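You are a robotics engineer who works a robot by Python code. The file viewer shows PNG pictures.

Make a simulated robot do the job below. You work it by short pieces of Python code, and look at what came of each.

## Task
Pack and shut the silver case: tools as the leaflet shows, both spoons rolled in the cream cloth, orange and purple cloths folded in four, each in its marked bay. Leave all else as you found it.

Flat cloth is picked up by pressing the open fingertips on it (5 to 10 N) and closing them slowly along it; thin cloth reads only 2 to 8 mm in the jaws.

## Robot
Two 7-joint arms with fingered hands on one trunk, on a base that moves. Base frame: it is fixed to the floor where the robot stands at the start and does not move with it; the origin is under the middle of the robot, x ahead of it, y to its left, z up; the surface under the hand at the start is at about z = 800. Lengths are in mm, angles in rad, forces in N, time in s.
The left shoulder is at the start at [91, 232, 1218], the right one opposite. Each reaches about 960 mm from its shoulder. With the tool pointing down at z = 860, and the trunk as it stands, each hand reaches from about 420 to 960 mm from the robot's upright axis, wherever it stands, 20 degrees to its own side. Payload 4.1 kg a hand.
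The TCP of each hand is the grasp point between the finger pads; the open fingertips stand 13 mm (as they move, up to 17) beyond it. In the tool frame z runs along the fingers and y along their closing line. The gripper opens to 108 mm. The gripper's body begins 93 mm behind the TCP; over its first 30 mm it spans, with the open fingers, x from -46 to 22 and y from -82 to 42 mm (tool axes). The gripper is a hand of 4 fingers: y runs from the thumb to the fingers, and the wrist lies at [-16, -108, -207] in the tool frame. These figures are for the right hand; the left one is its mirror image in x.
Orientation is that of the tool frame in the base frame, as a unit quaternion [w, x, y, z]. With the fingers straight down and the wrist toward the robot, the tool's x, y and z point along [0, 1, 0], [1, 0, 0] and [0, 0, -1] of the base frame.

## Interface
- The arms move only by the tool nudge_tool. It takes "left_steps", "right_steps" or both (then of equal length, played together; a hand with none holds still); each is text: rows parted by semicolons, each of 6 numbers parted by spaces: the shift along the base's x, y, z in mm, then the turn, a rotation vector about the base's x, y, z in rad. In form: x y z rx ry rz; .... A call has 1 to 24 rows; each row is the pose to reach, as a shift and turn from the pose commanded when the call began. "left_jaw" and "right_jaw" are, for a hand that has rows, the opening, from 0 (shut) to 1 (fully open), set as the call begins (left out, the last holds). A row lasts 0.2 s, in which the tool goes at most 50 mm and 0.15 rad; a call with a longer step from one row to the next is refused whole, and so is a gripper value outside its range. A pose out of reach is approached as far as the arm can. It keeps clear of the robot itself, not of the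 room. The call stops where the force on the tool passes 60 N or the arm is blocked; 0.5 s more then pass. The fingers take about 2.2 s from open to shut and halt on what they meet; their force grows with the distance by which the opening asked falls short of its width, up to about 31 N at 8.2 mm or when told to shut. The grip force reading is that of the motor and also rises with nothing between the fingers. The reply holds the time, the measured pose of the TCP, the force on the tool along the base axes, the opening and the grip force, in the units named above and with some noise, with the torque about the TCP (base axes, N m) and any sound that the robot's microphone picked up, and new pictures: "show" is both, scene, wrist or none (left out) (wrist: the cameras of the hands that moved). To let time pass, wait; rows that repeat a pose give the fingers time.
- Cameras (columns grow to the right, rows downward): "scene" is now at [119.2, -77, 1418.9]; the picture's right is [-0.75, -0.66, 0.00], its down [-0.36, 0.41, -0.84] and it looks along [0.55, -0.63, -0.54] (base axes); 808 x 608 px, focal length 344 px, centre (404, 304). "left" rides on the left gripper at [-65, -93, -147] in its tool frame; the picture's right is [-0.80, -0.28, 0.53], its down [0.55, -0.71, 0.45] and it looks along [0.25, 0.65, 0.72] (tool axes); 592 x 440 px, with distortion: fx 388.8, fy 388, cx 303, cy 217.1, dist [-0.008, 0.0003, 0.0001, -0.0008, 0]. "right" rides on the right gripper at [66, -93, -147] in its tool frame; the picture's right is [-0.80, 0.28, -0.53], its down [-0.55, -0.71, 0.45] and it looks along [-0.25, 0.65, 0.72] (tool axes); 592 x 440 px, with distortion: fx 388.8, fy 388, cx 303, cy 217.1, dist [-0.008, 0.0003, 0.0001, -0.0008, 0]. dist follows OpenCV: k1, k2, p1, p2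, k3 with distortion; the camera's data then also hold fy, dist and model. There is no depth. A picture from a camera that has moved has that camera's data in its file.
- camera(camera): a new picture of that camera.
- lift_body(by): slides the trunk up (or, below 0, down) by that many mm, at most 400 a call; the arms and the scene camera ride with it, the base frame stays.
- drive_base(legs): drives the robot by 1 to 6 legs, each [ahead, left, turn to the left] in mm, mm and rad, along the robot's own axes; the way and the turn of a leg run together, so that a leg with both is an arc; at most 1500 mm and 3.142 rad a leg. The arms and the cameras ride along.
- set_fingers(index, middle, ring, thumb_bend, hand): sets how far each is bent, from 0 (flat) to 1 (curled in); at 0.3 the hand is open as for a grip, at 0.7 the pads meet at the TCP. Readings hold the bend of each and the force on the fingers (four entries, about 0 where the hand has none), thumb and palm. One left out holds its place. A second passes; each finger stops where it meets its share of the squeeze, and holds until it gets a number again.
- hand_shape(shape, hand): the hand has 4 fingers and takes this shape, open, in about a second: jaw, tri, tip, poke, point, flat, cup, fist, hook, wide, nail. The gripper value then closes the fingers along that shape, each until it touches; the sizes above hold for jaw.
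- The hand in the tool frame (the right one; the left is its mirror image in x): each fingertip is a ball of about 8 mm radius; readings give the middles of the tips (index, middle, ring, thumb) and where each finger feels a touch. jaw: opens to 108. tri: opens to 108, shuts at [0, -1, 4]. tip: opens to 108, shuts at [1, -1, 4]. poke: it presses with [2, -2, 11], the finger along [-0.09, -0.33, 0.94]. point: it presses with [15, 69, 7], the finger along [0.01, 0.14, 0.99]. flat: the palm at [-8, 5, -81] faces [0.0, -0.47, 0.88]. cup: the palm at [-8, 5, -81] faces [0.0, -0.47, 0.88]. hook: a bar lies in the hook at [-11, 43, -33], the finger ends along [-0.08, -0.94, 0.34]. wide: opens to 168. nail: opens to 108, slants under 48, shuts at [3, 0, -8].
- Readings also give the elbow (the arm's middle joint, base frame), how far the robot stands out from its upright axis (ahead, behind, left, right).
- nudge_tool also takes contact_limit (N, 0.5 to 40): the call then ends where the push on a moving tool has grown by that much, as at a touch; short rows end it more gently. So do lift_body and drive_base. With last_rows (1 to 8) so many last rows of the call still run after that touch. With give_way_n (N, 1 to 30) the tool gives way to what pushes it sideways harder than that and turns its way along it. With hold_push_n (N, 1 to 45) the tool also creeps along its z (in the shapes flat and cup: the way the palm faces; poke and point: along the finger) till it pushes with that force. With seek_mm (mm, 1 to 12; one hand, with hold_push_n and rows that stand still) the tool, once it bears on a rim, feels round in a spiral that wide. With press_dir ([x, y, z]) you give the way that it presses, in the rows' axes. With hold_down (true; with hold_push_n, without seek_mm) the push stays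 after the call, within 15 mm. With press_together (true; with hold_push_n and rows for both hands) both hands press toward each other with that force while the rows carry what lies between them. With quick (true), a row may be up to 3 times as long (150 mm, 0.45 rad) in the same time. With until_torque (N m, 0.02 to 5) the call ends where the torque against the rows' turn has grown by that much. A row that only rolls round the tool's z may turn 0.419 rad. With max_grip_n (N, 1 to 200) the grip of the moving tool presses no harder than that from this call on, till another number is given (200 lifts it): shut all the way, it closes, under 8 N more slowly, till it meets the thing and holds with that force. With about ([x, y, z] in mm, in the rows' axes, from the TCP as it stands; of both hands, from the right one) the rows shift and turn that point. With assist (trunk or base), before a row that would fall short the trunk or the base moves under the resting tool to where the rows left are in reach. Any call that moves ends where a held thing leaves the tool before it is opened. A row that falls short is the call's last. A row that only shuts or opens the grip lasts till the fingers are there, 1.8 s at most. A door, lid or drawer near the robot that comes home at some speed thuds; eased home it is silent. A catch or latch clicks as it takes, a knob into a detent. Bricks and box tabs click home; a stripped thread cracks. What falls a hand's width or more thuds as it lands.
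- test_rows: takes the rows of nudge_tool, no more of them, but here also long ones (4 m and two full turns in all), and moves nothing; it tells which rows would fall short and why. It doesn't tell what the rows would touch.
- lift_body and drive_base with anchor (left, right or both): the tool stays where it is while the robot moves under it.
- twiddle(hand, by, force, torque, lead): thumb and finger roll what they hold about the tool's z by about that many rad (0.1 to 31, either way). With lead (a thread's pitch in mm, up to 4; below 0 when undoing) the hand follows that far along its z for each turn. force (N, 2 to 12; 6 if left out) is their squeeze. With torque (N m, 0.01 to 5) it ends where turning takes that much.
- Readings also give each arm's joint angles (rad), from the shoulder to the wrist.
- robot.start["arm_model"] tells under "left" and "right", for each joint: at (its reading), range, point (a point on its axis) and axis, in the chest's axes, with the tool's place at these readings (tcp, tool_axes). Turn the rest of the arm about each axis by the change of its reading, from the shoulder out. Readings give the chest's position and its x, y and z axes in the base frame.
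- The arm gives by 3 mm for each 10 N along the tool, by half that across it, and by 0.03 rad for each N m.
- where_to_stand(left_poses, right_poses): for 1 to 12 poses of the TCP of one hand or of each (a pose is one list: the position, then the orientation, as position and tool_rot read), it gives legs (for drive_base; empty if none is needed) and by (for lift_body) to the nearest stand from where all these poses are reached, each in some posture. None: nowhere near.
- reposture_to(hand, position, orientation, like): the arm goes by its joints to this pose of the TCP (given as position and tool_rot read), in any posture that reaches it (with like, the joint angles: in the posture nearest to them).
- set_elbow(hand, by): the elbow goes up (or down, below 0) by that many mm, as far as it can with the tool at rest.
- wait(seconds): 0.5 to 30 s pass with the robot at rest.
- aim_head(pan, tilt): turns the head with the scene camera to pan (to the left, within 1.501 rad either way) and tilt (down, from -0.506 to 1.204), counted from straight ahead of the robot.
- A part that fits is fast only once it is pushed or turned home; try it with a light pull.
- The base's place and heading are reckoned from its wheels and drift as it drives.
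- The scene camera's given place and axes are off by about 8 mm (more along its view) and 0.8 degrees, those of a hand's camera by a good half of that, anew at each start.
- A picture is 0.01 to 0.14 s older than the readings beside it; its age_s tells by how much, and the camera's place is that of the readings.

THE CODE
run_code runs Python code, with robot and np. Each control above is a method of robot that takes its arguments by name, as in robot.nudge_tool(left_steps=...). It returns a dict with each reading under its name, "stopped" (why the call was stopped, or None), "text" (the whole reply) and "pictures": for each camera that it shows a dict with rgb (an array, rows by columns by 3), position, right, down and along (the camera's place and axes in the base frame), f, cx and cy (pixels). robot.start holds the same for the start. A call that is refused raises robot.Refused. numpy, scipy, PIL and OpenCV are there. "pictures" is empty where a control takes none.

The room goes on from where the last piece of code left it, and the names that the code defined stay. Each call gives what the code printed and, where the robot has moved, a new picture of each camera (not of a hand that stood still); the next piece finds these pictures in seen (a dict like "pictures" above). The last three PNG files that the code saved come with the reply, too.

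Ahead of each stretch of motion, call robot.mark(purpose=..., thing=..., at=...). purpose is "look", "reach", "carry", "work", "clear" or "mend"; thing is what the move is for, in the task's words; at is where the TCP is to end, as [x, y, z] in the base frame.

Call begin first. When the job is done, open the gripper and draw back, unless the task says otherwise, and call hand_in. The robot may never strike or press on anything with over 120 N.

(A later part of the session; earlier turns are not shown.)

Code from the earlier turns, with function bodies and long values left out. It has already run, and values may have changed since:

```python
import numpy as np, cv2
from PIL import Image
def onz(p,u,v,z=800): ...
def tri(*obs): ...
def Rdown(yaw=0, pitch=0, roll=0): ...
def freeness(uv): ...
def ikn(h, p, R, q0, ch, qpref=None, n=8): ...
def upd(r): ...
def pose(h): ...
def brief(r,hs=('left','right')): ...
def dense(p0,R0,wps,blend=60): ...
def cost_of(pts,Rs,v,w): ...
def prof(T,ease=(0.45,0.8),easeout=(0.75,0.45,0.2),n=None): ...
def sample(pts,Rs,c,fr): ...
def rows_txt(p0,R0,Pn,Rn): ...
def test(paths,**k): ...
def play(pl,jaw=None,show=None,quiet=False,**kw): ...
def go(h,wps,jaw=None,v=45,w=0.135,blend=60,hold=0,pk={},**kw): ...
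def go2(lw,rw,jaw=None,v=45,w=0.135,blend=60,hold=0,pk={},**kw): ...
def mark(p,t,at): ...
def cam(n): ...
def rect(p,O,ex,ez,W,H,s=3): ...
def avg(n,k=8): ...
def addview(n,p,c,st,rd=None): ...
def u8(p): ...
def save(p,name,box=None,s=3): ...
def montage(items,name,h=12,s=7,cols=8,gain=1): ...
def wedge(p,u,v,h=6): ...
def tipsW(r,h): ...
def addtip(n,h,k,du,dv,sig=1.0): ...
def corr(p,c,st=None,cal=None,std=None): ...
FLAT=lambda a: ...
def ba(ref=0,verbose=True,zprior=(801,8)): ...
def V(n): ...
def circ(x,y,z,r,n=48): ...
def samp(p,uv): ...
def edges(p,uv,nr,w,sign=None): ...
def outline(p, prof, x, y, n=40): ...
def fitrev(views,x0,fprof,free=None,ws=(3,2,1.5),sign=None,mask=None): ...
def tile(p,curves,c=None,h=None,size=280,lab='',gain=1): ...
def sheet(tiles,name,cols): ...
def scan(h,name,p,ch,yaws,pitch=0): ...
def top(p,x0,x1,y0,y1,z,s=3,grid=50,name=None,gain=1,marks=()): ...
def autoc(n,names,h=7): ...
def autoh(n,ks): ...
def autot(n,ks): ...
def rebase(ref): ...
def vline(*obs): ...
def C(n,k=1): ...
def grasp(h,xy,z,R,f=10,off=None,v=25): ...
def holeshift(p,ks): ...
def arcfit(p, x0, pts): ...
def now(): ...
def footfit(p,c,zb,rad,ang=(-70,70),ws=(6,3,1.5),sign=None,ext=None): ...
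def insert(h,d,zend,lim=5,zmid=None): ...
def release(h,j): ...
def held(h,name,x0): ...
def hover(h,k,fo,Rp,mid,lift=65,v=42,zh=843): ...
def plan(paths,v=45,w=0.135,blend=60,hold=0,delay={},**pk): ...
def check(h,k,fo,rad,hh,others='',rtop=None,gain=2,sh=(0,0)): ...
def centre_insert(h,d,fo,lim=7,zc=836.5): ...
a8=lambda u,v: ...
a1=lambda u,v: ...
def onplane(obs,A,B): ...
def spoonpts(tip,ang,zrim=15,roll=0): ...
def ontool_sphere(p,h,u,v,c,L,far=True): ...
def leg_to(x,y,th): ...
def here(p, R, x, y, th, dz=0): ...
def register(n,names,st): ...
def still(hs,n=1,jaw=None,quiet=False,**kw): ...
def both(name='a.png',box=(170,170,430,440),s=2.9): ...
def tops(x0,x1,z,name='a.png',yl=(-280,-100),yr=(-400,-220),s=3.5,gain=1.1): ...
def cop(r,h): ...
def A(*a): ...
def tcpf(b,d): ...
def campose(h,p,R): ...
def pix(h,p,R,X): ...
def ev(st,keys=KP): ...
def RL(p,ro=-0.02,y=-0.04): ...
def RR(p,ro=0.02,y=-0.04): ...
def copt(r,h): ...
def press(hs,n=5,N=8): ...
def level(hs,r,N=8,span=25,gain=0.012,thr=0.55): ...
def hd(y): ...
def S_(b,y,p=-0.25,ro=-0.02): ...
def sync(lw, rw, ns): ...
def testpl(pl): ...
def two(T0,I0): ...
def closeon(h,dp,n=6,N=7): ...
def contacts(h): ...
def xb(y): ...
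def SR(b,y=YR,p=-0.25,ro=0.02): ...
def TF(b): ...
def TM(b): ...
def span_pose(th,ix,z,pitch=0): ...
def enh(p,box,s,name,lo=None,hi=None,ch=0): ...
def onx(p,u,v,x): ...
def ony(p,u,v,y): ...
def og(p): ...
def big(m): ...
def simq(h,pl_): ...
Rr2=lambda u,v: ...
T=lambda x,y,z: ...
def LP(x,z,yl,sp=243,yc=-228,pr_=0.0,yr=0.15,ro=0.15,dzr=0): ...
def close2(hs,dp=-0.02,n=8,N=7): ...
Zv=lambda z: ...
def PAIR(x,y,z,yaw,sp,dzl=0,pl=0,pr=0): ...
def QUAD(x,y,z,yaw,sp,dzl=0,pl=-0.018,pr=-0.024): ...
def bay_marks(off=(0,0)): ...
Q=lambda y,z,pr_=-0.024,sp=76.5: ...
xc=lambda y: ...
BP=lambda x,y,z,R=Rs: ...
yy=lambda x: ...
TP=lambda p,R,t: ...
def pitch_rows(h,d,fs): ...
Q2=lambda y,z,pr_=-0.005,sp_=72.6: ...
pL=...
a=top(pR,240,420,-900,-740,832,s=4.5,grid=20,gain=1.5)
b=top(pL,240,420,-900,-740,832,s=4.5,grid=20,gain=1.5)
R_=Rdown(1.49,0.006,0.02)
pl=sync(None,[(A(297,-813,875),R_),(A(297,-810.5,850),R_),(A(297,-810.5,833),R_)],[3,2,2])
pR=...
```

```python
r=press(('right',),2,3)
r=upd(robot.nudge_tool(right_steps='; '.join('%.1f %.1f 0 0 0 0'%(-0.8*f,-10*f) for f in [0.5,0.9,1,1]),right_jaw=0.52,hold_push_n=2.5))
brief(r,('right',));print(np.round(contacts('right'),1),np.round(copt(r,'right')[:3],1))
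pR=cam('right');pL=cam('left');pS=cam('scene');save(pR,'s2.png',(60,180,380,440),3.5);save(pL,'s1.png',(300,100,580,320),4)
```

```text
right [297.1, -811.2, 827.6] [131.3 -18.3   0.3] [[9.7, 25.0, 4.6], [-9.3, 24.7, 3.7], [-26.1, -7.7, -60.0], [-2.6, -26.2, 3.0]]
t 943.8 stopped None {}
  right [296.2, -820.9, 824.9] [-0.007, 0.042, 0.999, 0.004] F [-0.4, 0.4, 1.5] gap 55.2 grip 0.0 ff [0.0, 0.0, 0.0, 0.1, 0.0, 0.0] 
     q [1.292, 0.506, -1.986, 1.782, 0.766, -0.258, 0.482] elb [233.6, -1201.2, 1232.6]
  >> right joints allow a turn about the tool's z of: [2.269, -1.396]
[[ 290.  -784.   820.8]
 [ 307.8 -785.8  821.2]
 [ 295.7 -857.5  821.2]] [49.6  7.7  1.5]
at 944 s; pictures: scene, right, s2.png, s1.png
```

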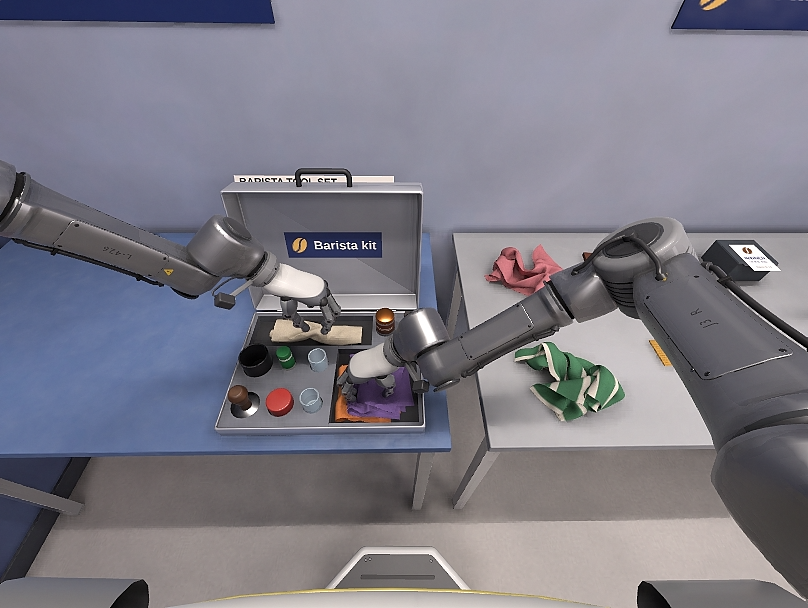

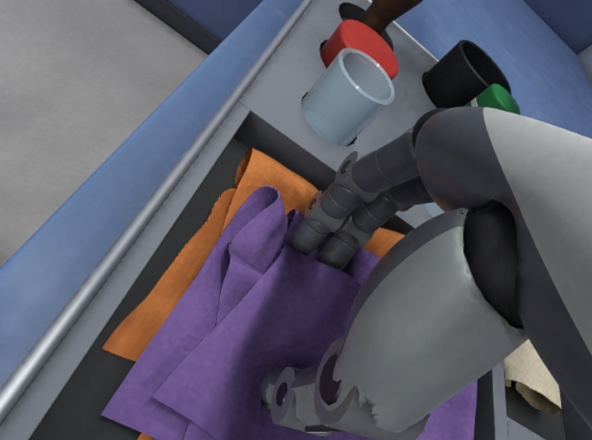

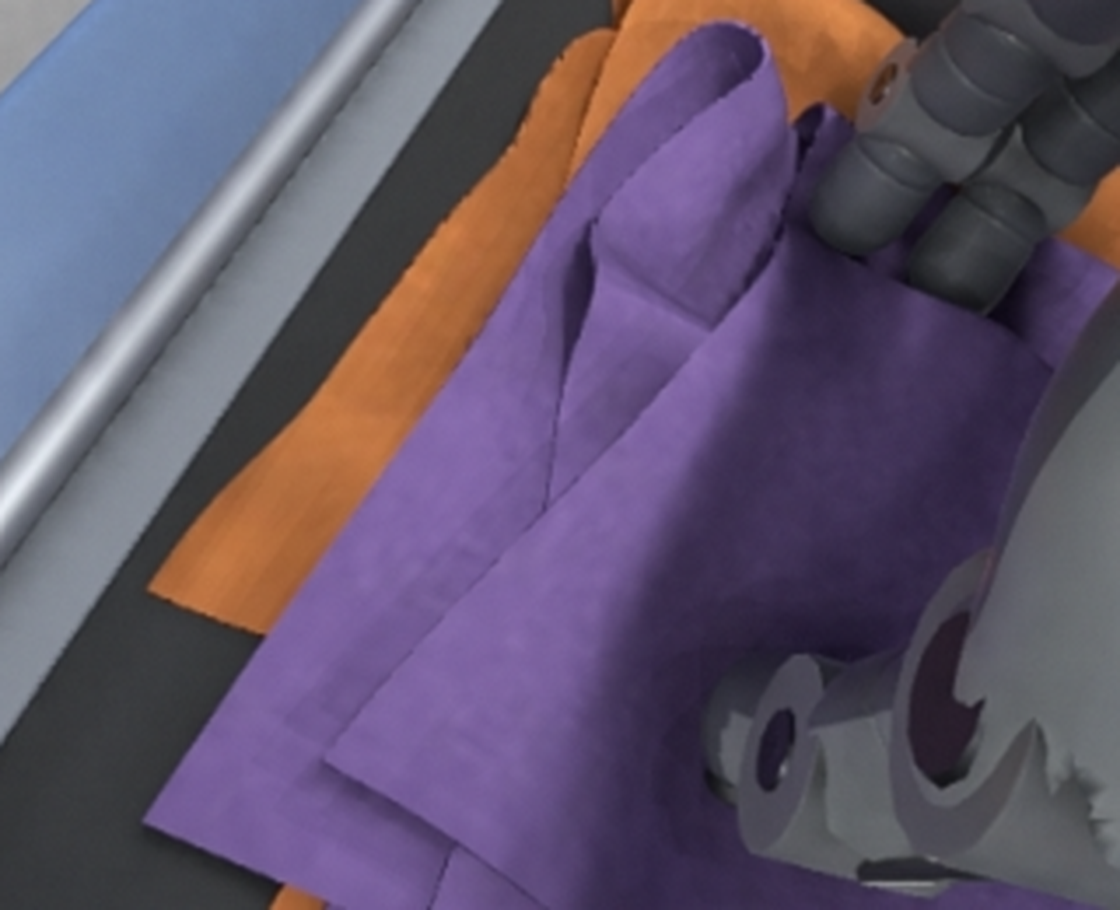

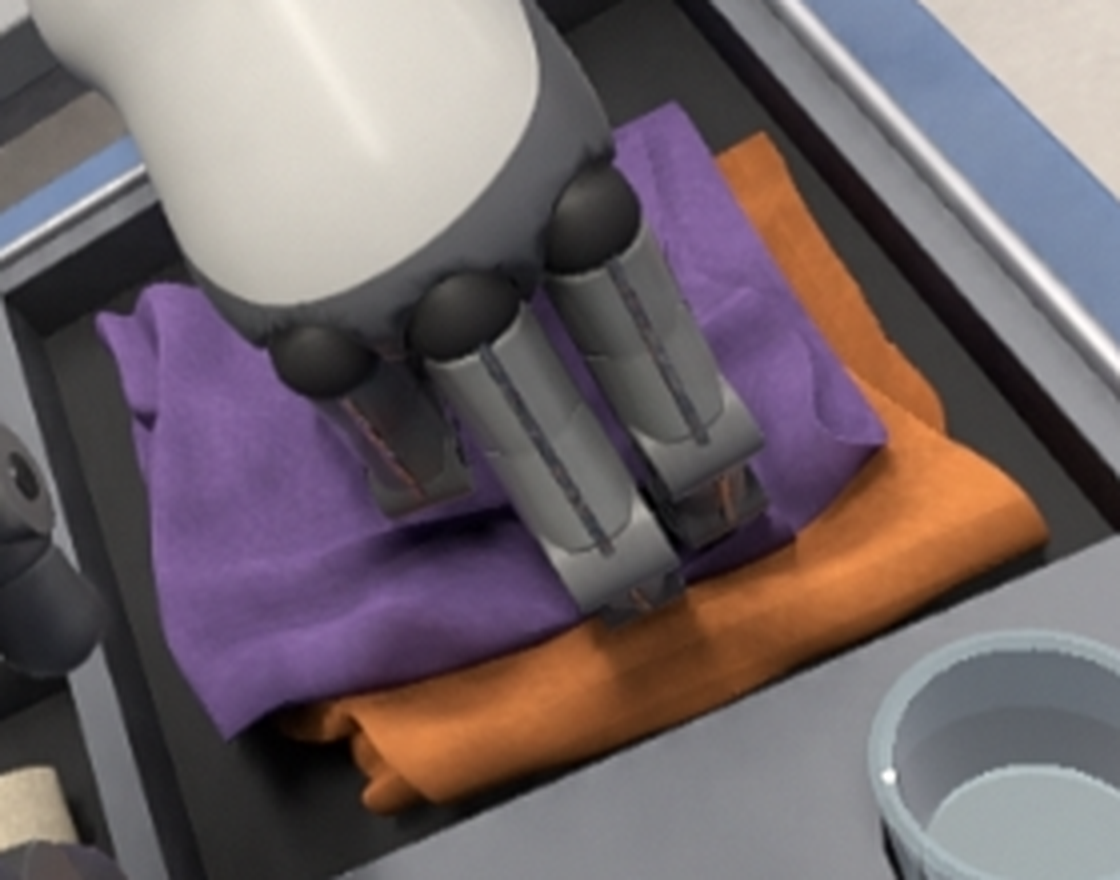

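```python
r=upd(robot.nudge_tool(right_steps=pitch_rows('right',0.012,[0.8,1,1]),hold_push_n=4.5))
print(r['right_position'],r['right_finger_gap'],np.round(copt(r,'right')[:3],1))
r=upd(robot.nudge_tool(right_steps='; '.join('%.1f %.1f 0 0 0 0'%(-0.7*f,-9*f) for f in [0.5,0.9,1,1]),right_jaw=0.69,hold_push_n=4))
brief(r,('right',));print(np.round(contacts('right'),1),np.round(copt(r,'right')[:3],1))
pR=cam('right');pL=cam('left');pS=cam('scene');save(pR,'s2.png',(60,160,380,440),3.5);save(pL,'s1.png',(300,100,580,320),4)
```

```text
[296.5, -820.5, 824.8] 55.1 [-18.9  -4.2   4.1]
t 946.1 stopped None {}
  right [294.7, -830.6, 823.3] [-0.008, 0.042, 0.999, 0.008] F [-0.4, -0.2, 2.5] gap 44.1 grip 12.1 ff [0.1, 0.1, 0.0, 0.1, 0.0, 0.0] 
     q [1.279, 0.527, -1.988, 1.789, 0.756, -0.244, 0.469] elb [228.2, -1210.5, 1232.3]
  >> right joints allow a turn about the tool's z of: [2.269, -1.571]
[[ 289.2 -801.1  819.7]
 [ 306.4 -801.7  821.8]
 [ 293.  -843.3  823.6]] [20.7  3.9  2.5]
at 946 s; pictures: scene, right, s2.png, s1.png
```

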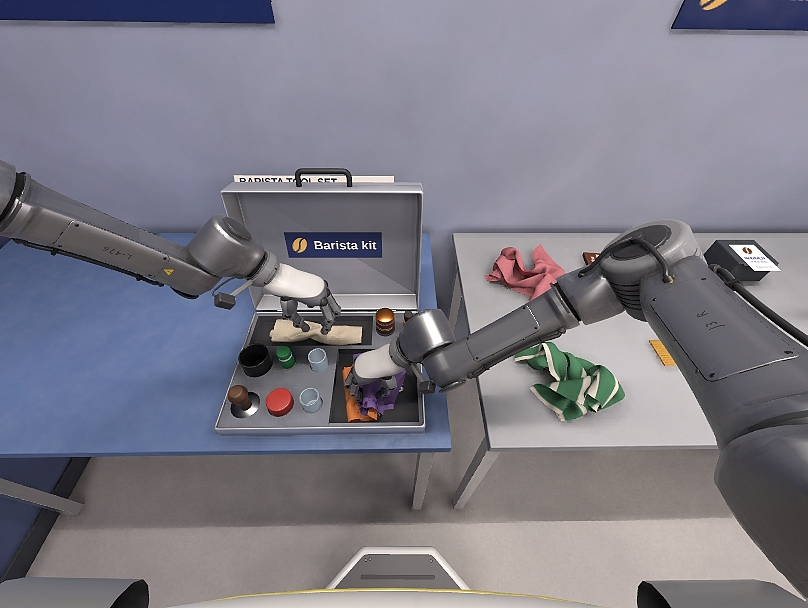

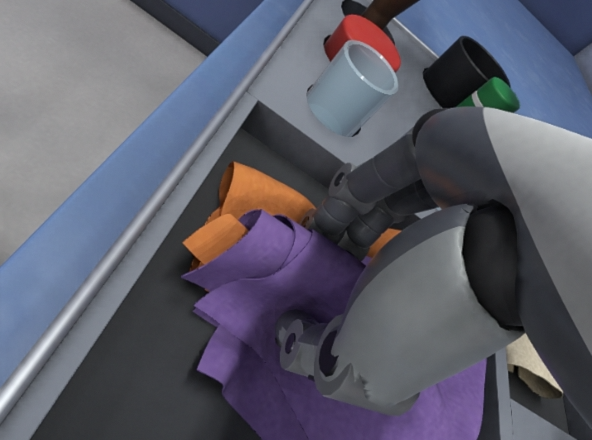

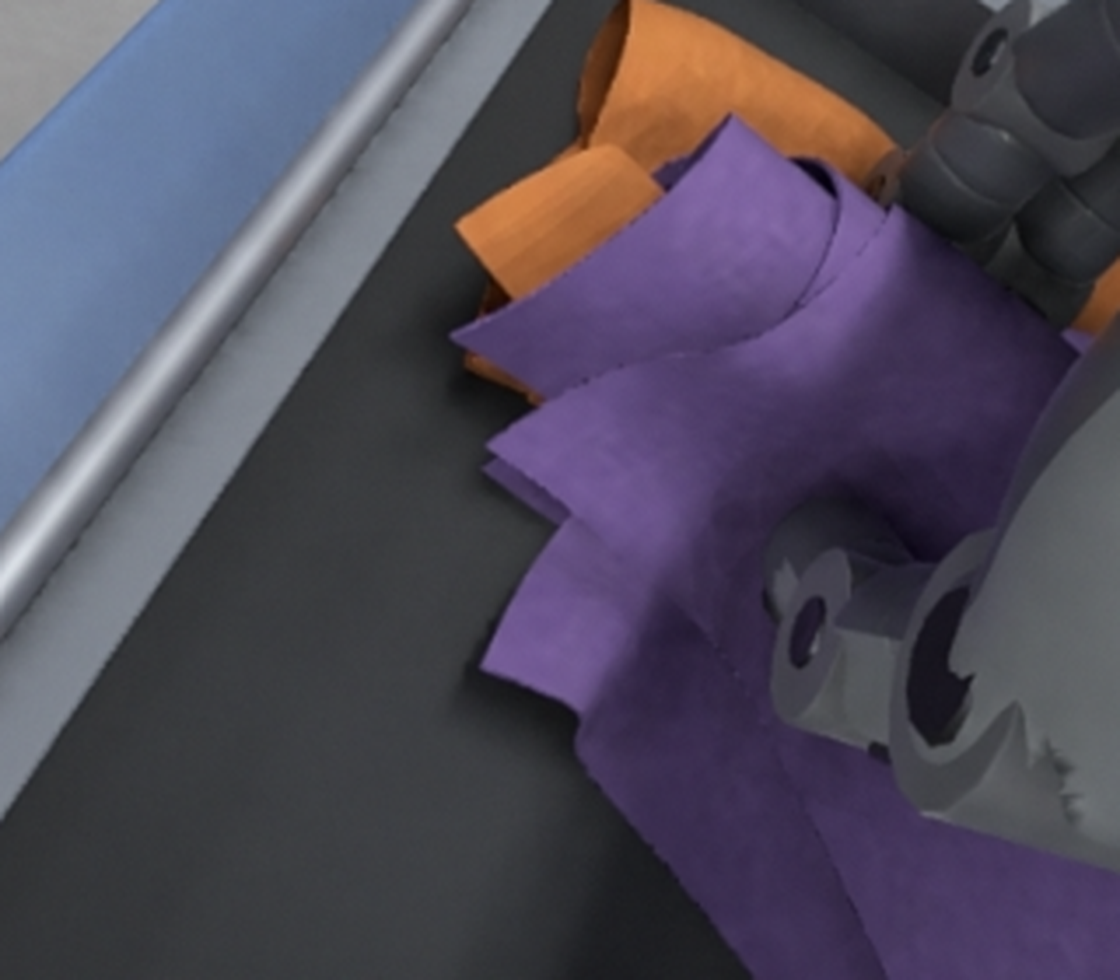

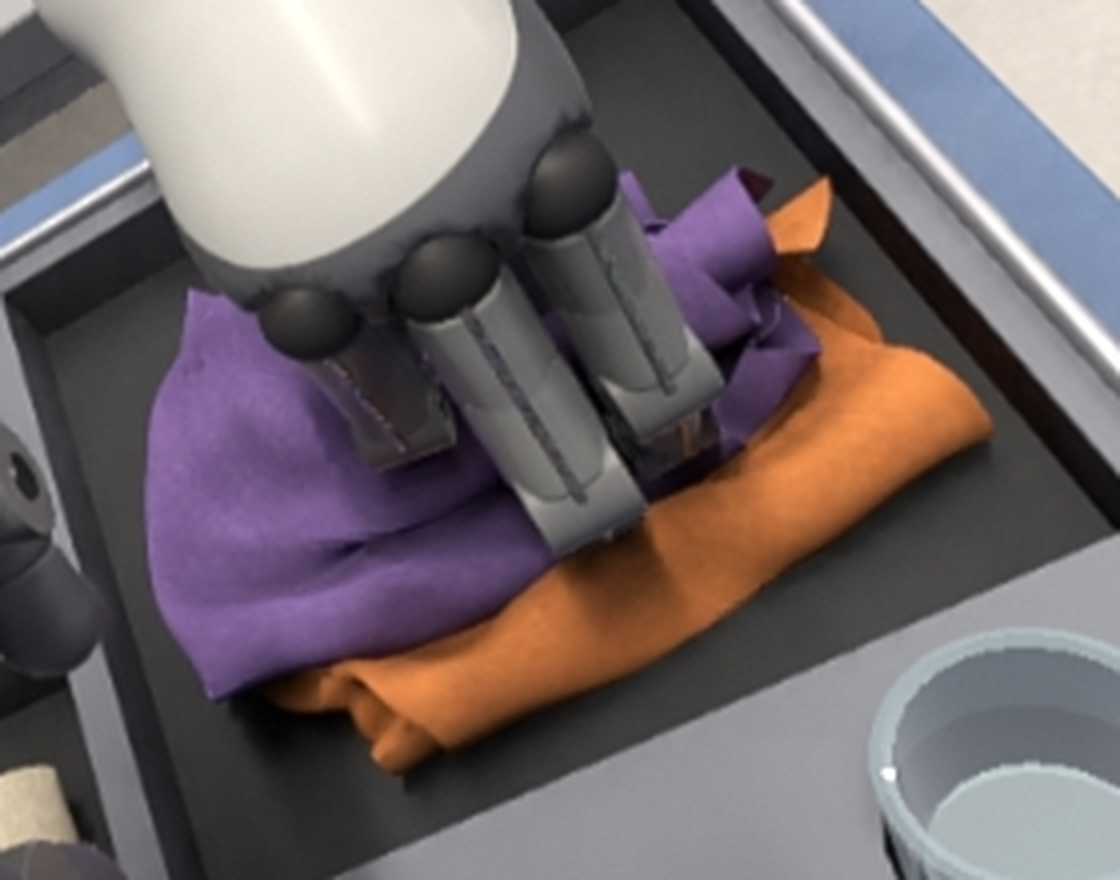

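```python
r=robot.camera(camera='right');print(r['text'][:1500])
pR=r['pictures']['right'];pS=cam('scene');save(pS,'s1.png',(320,330,440,440),9)
```

```text
taken
at 947 s; pictures: s1.png
```

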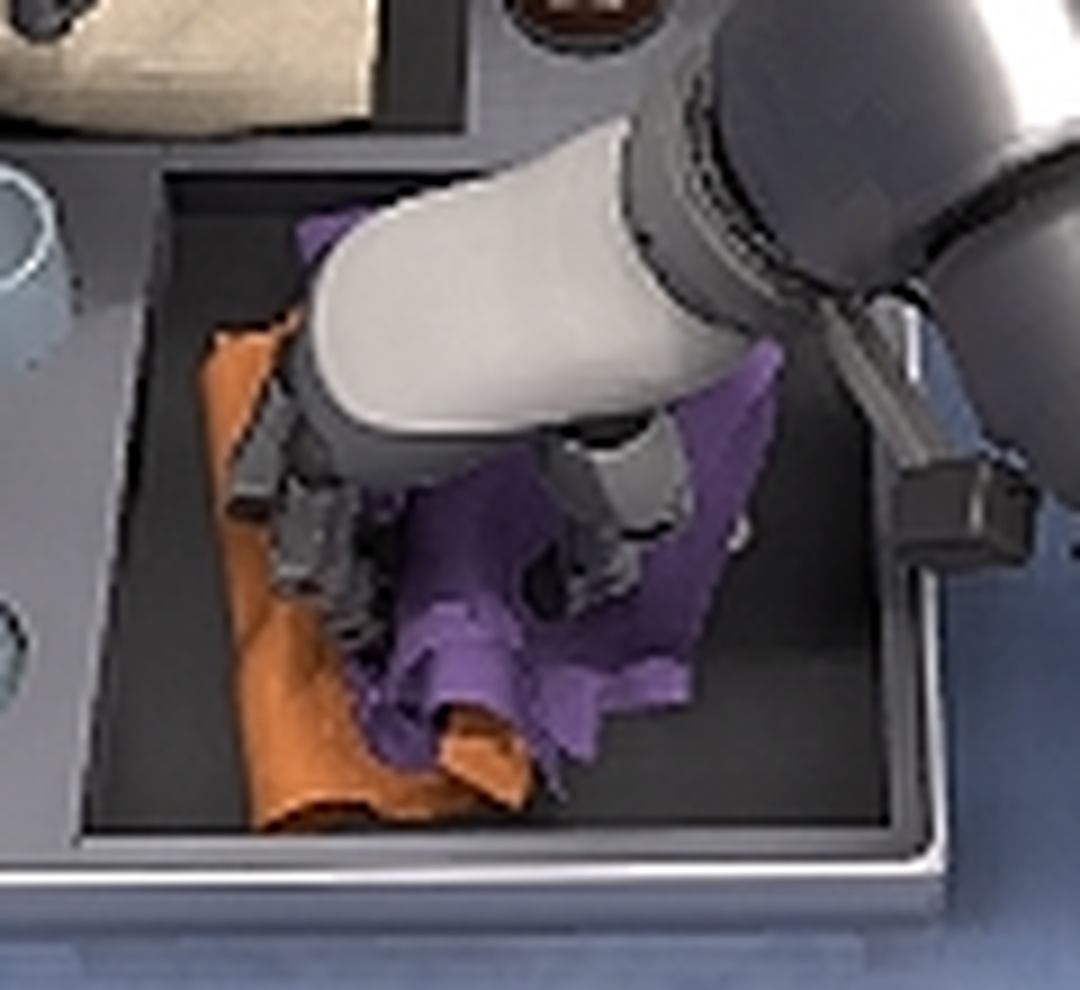

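```python
mark('mend','purple cloth',(295,-830,865))
rows=['0 0 -0.3 0 0 0']*6+['0 0 2 0 0 0','0 0 10 0 0 0','0 0 24 0 0 0','0 0 42 0 0 0']
r=upd(robot.nudge_tool(right_steps='; '.join(rows),right_jaw=0.8,max_grip_n=1))
brief(r,('right',));print(np.round(contacts('right'),1))
pR=cam('right');pL=cam('left');pS=cam('scene');save(pR,'s2.png',(60,160,380,440),3.5);save(pL,'s1.png',(300,100,580,320),4);save(pS,'s3.png',(320,330,440,440),8)
```

```text
t 950.6 stopped None {}
  right [295.8, -831.1, 863.6] [-0.008, 0.042, 0.999, 0.008] F [0.2, -1.0, 0.0] gap 86.6 grip 0.0 ff [0.0, 0.0, 0.0, 0.1, 0.0, 0.1] 
     q [1.358, 0.572, -1.981, 1.881, 0.787, -0.269, 0.496] elb [235.9, -1217.3, 1267.0]
  >> right joints allow a turn about the tool's z of: [2.094, -1.571]
[[ 290.9 -780.3  859.5]
 [ 308.8 -780.9  860.5]
 [ 297.  -882.3  859.4]]
at 951 s; pictures: scene, right, s2.png, s1.png, s3.png
```

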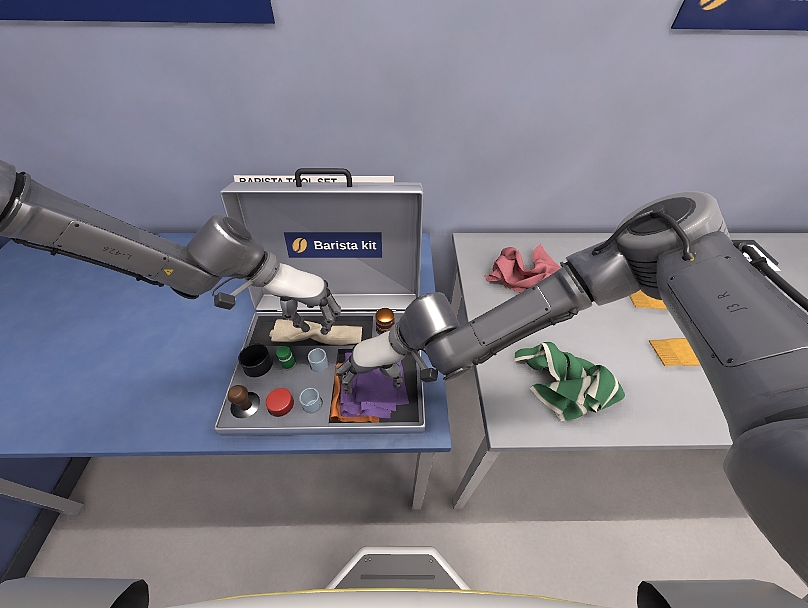

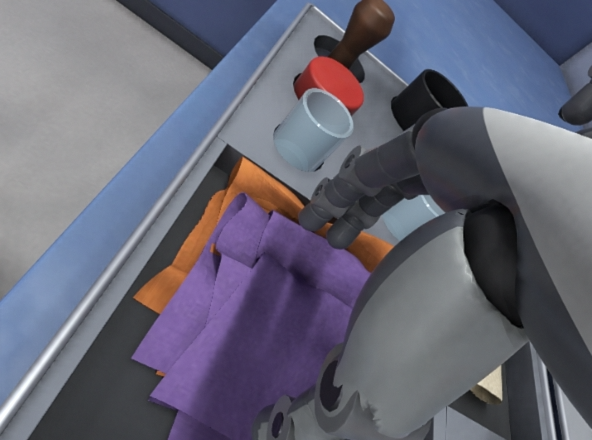

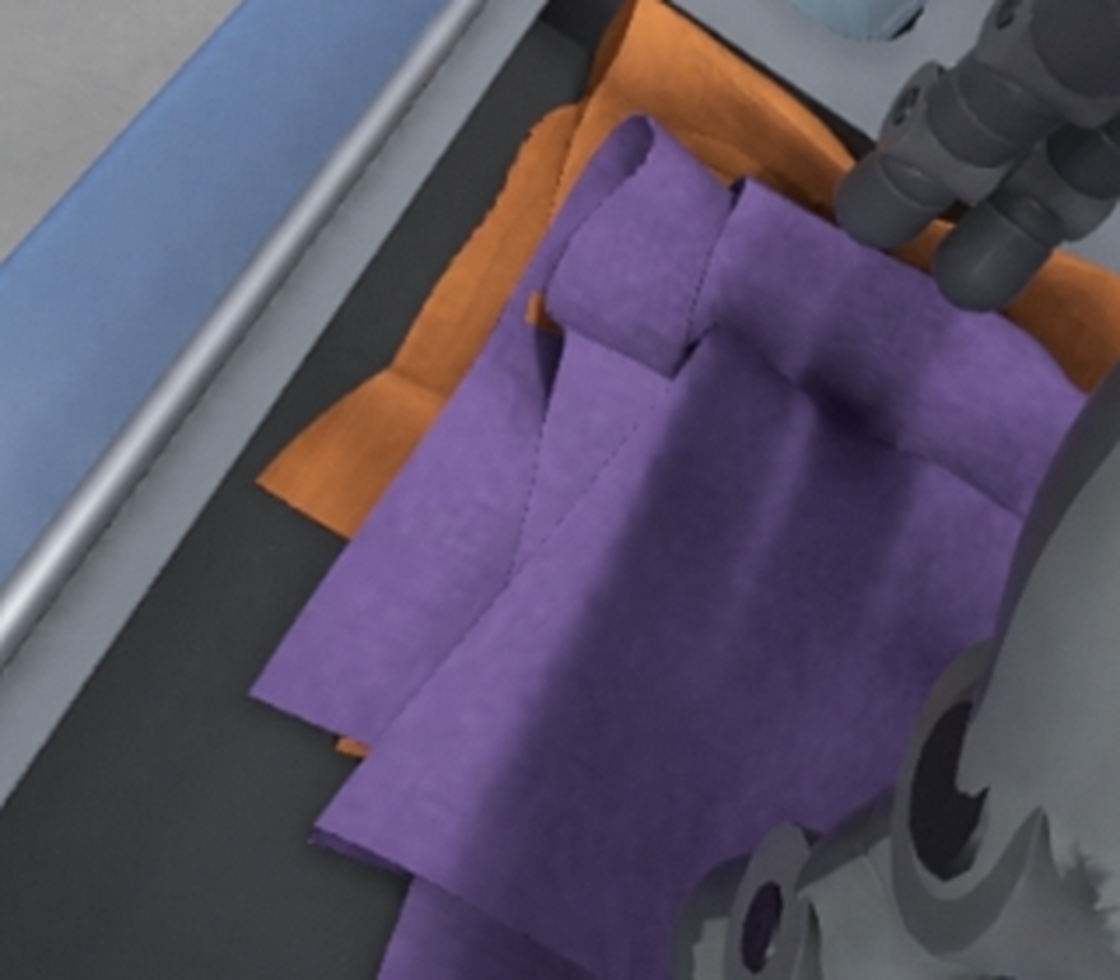

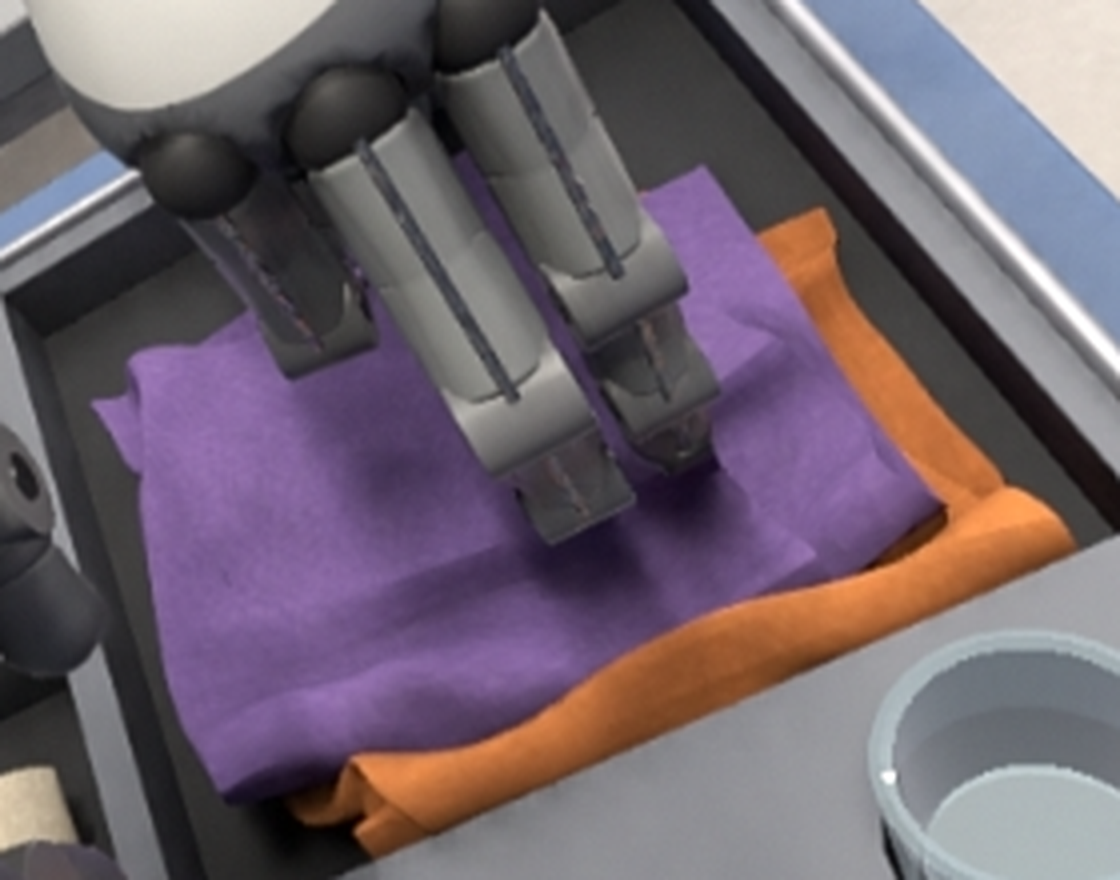

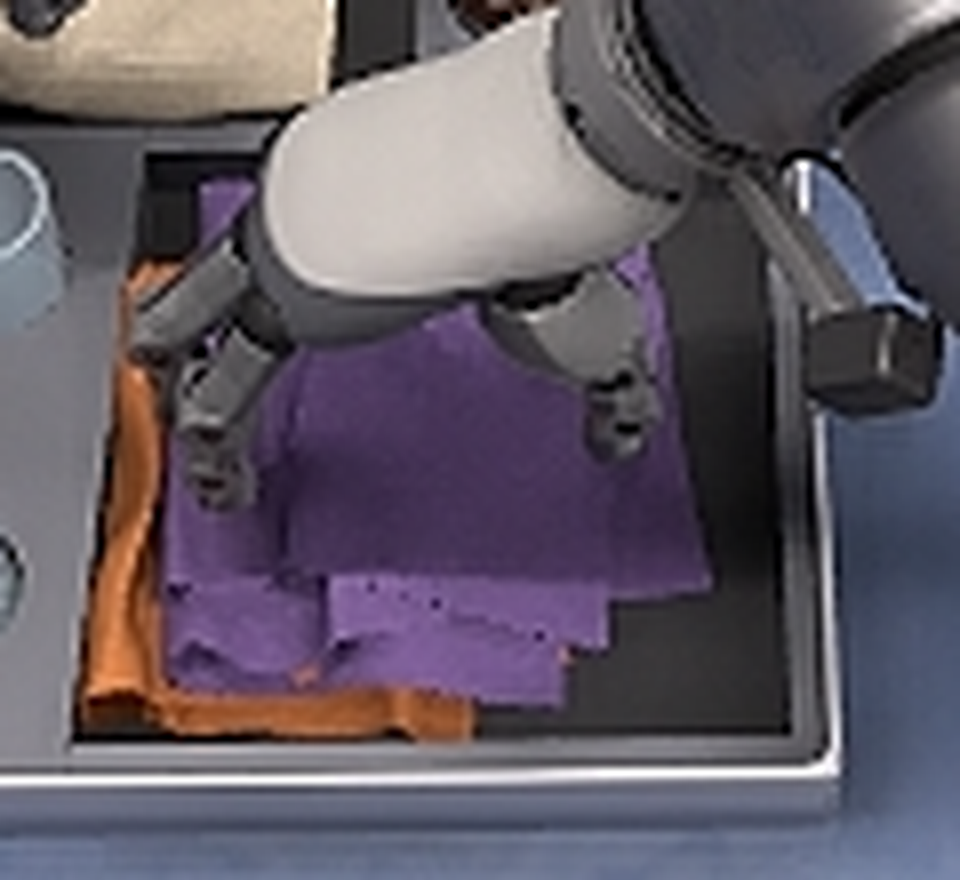

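```python
f=lambda u,v:(pL,300+u/4,100+v/4); g=lambda u,v:(pR,60+u/3.5,160+v/3.5)
print('B',tri(f(703,166),g(250,692)))
print('orange inner corner',tri(f(825,208),g(257,481)))
print('orange lip near end',tri(f(1045,500),g(637,0)))
print('purple lip near end',tri(f(945,505),g(645,117)))
print('C',onz(pR,60+315/3.5,160+826/3.5,815))
a=top(pS,200,440,-950,-710,825,s=2.4,gain=1.4,marks=bay_marks((0,10)));b=top(pR,200,440,-960,-720,825,s=2.4,gain=1.4,marks=bay_marks((-4,-3)));c=top(pL,200,440,-960,-720,825,s=2.4,gain=1.4,marks=bay_marks((-4,-3)))
Image.fromarray(np.hstack([a,b,c])).save('t.png')
save(pR,'s2.png',(160,120,420,300),5.5)
```

```text
B (array([ 242.64, -867.91,  809.57]), [1.8, 1.8])
orange inner corner (array([ 230.19, -841.14,  808.4 ]), [1.8, 1.8])
orange lip near end (array([ 246.25, -747.41,  837.83]), [1.4, 1.4])
purple lip near end (array([ 256.94, -760.31,  826.84]), [2.2, 2.2])
C [ 258.58 -881.71  815.  ]
at 951 s; pictures: t.png, s2.png
```

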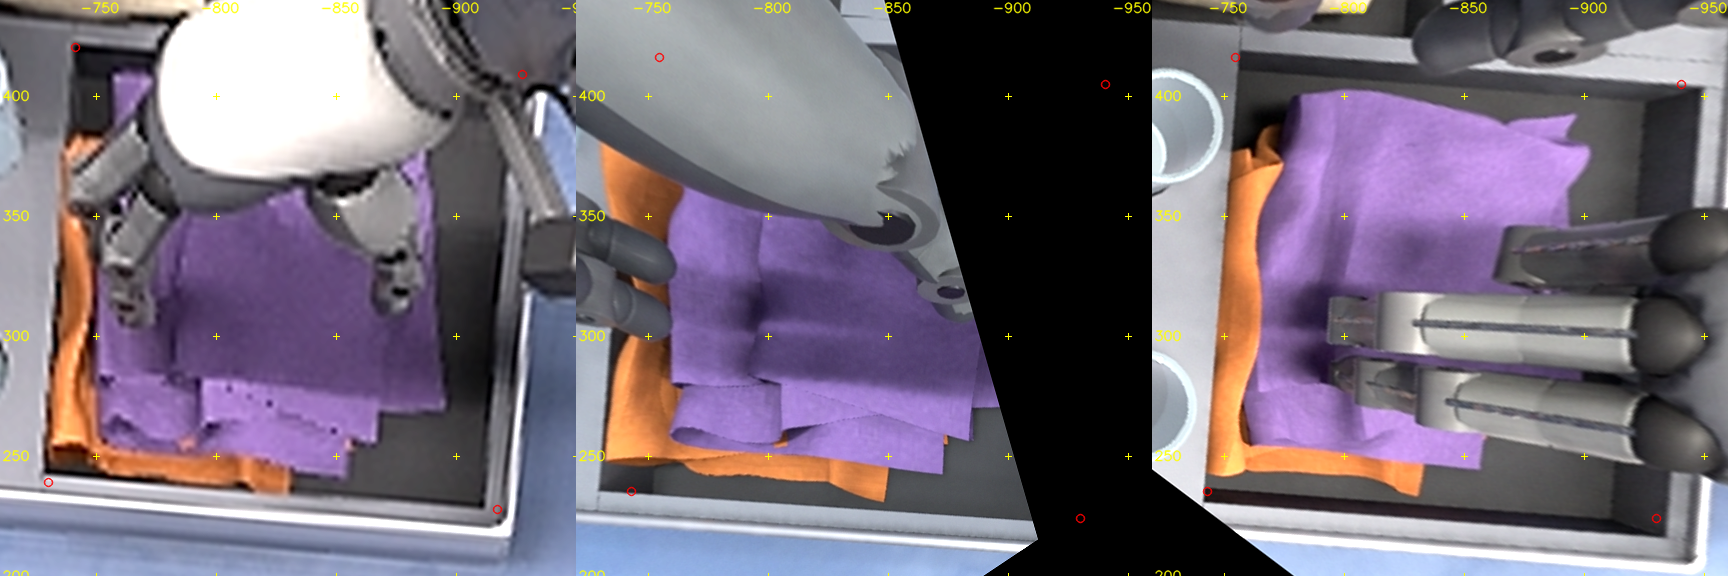

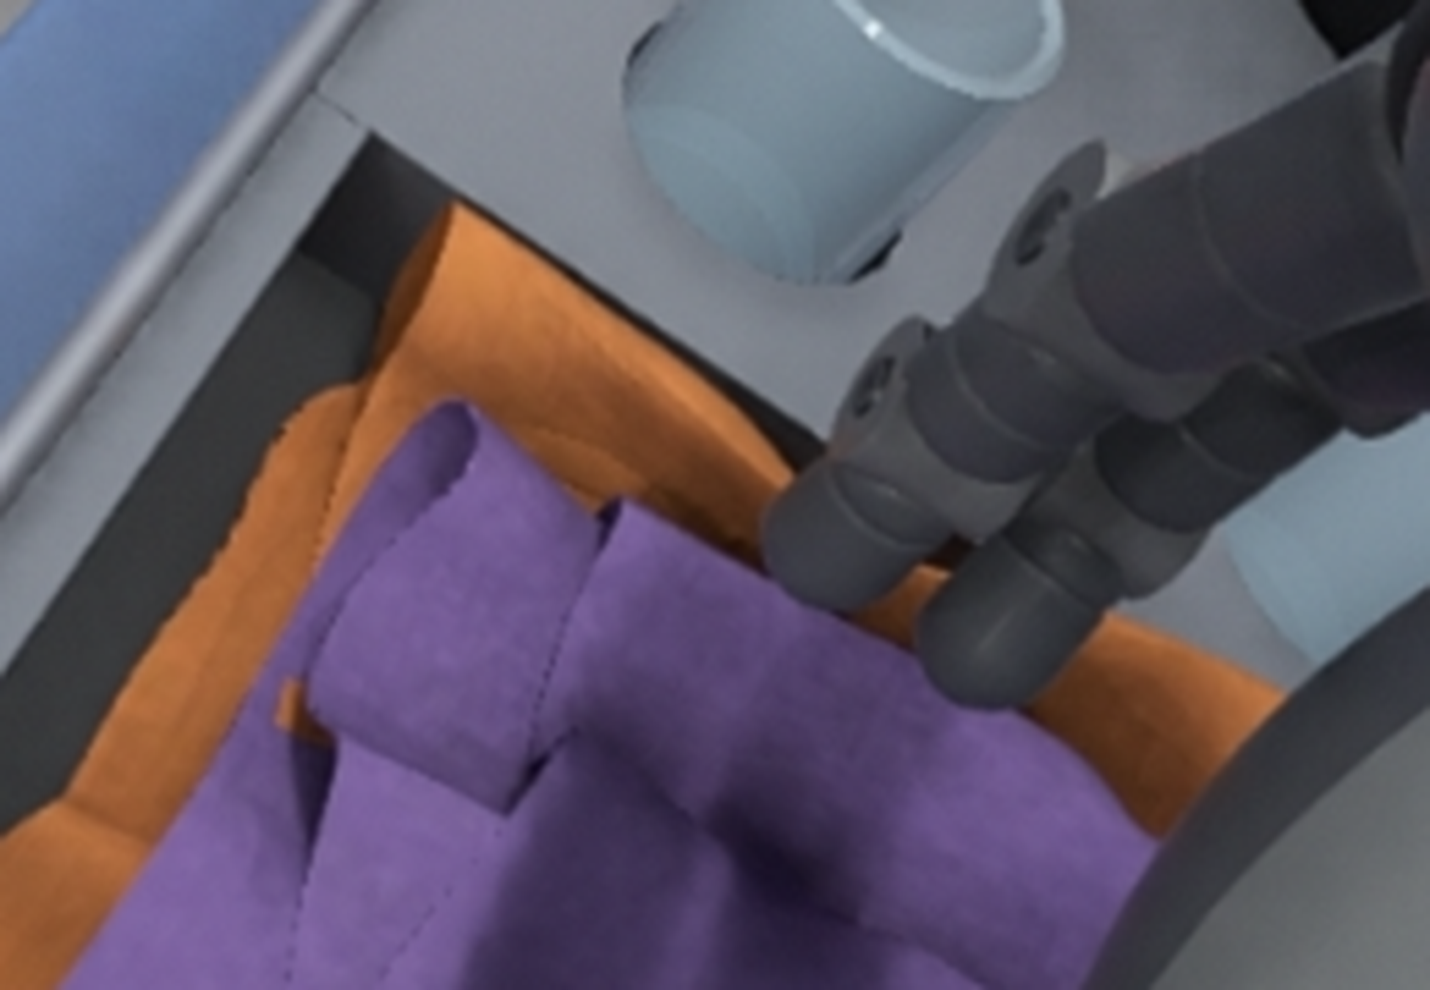

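```python
R_=Rdown(1.49,-0.3,0.03);tf=A(0,24,4.2)
mark('mend','purple and orange cloths',TP((314,-847,821),R_,tf)[0])
pl=sync(None,[TP((314,-827,850),R_,tf),TP((314,-827,822),R_,tf)],[5,3])
if testpl(pl):
    r=play(pl,jaw={'right':0.32});print(np.round(contacts('right'),1))
    fs=[0,0,0.1,0.3,0.55,0.8,1]
    r=upd(robot.nudge_tool(right_steps='; '.join('%.1f %.1f 0 0 0 0'%(0*f,-19*f) for f in fs),hold_push_n=4))
    brief(r,('right',));print(np.round(contacts('right'),1))
    pR=cam('right');pL=cam('left');pS=cam('scene');save(pR,'s2.png',(60,120,380,440),3.2);save(pL,'s1.png',(300,100,580,320),4);save(pS,'s3.png',(320,330,440,440),8)
```

```text
11 rows; every row is in reach
t 953.3 stopped None {}
  right [312.9, -848.0, 834.0] [-0.022, 0.035, 0.989, -0.145] F [0.5, -0.1, 0.0] gap 32.0 grip 0.0 ff [0.1, 0.1, 0.1, 0.0, 0.0, 0.0] 
     q [1.634, 0.305, -2.264, 1.752, 1.164, -0.243, 0.466] elb [262.5, -1098.0, 1337.5]
  >> right joints allow a turn about the tool's z of: [2.793, 0.0]
[[ 305.2 -825.3  822.9]
 [ 324.4 -826.2  821.6]
 [ 313.5 -874.   837.5]]
t 955.2 stopped None {}
  right [312.1, -866.3, 832.0] [-0.02, 0.036, 0.989, -0.145] F [0.1, 0.4, 1.7] gap 32.4 grip 0.1 ff [0.0, 0.0, 0.0, 0.0, 0.1, 0.1] 
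     q [1.614, 0.351, -2.269, 1.773, 1.129, -0.243, 0.457] elb [261.2, -1114.6, 1335.7]
  >> right joints allow a turn about the tool's z of: [2.793, 0.0]
[[ 304.4 -843.1  821.1]
 [ 323.  -844.1  821.2]
 [ 313.  -891.4  836.1]]
at 955 s; pictures: scene, right, s2.png, s1.png, s3.png
```

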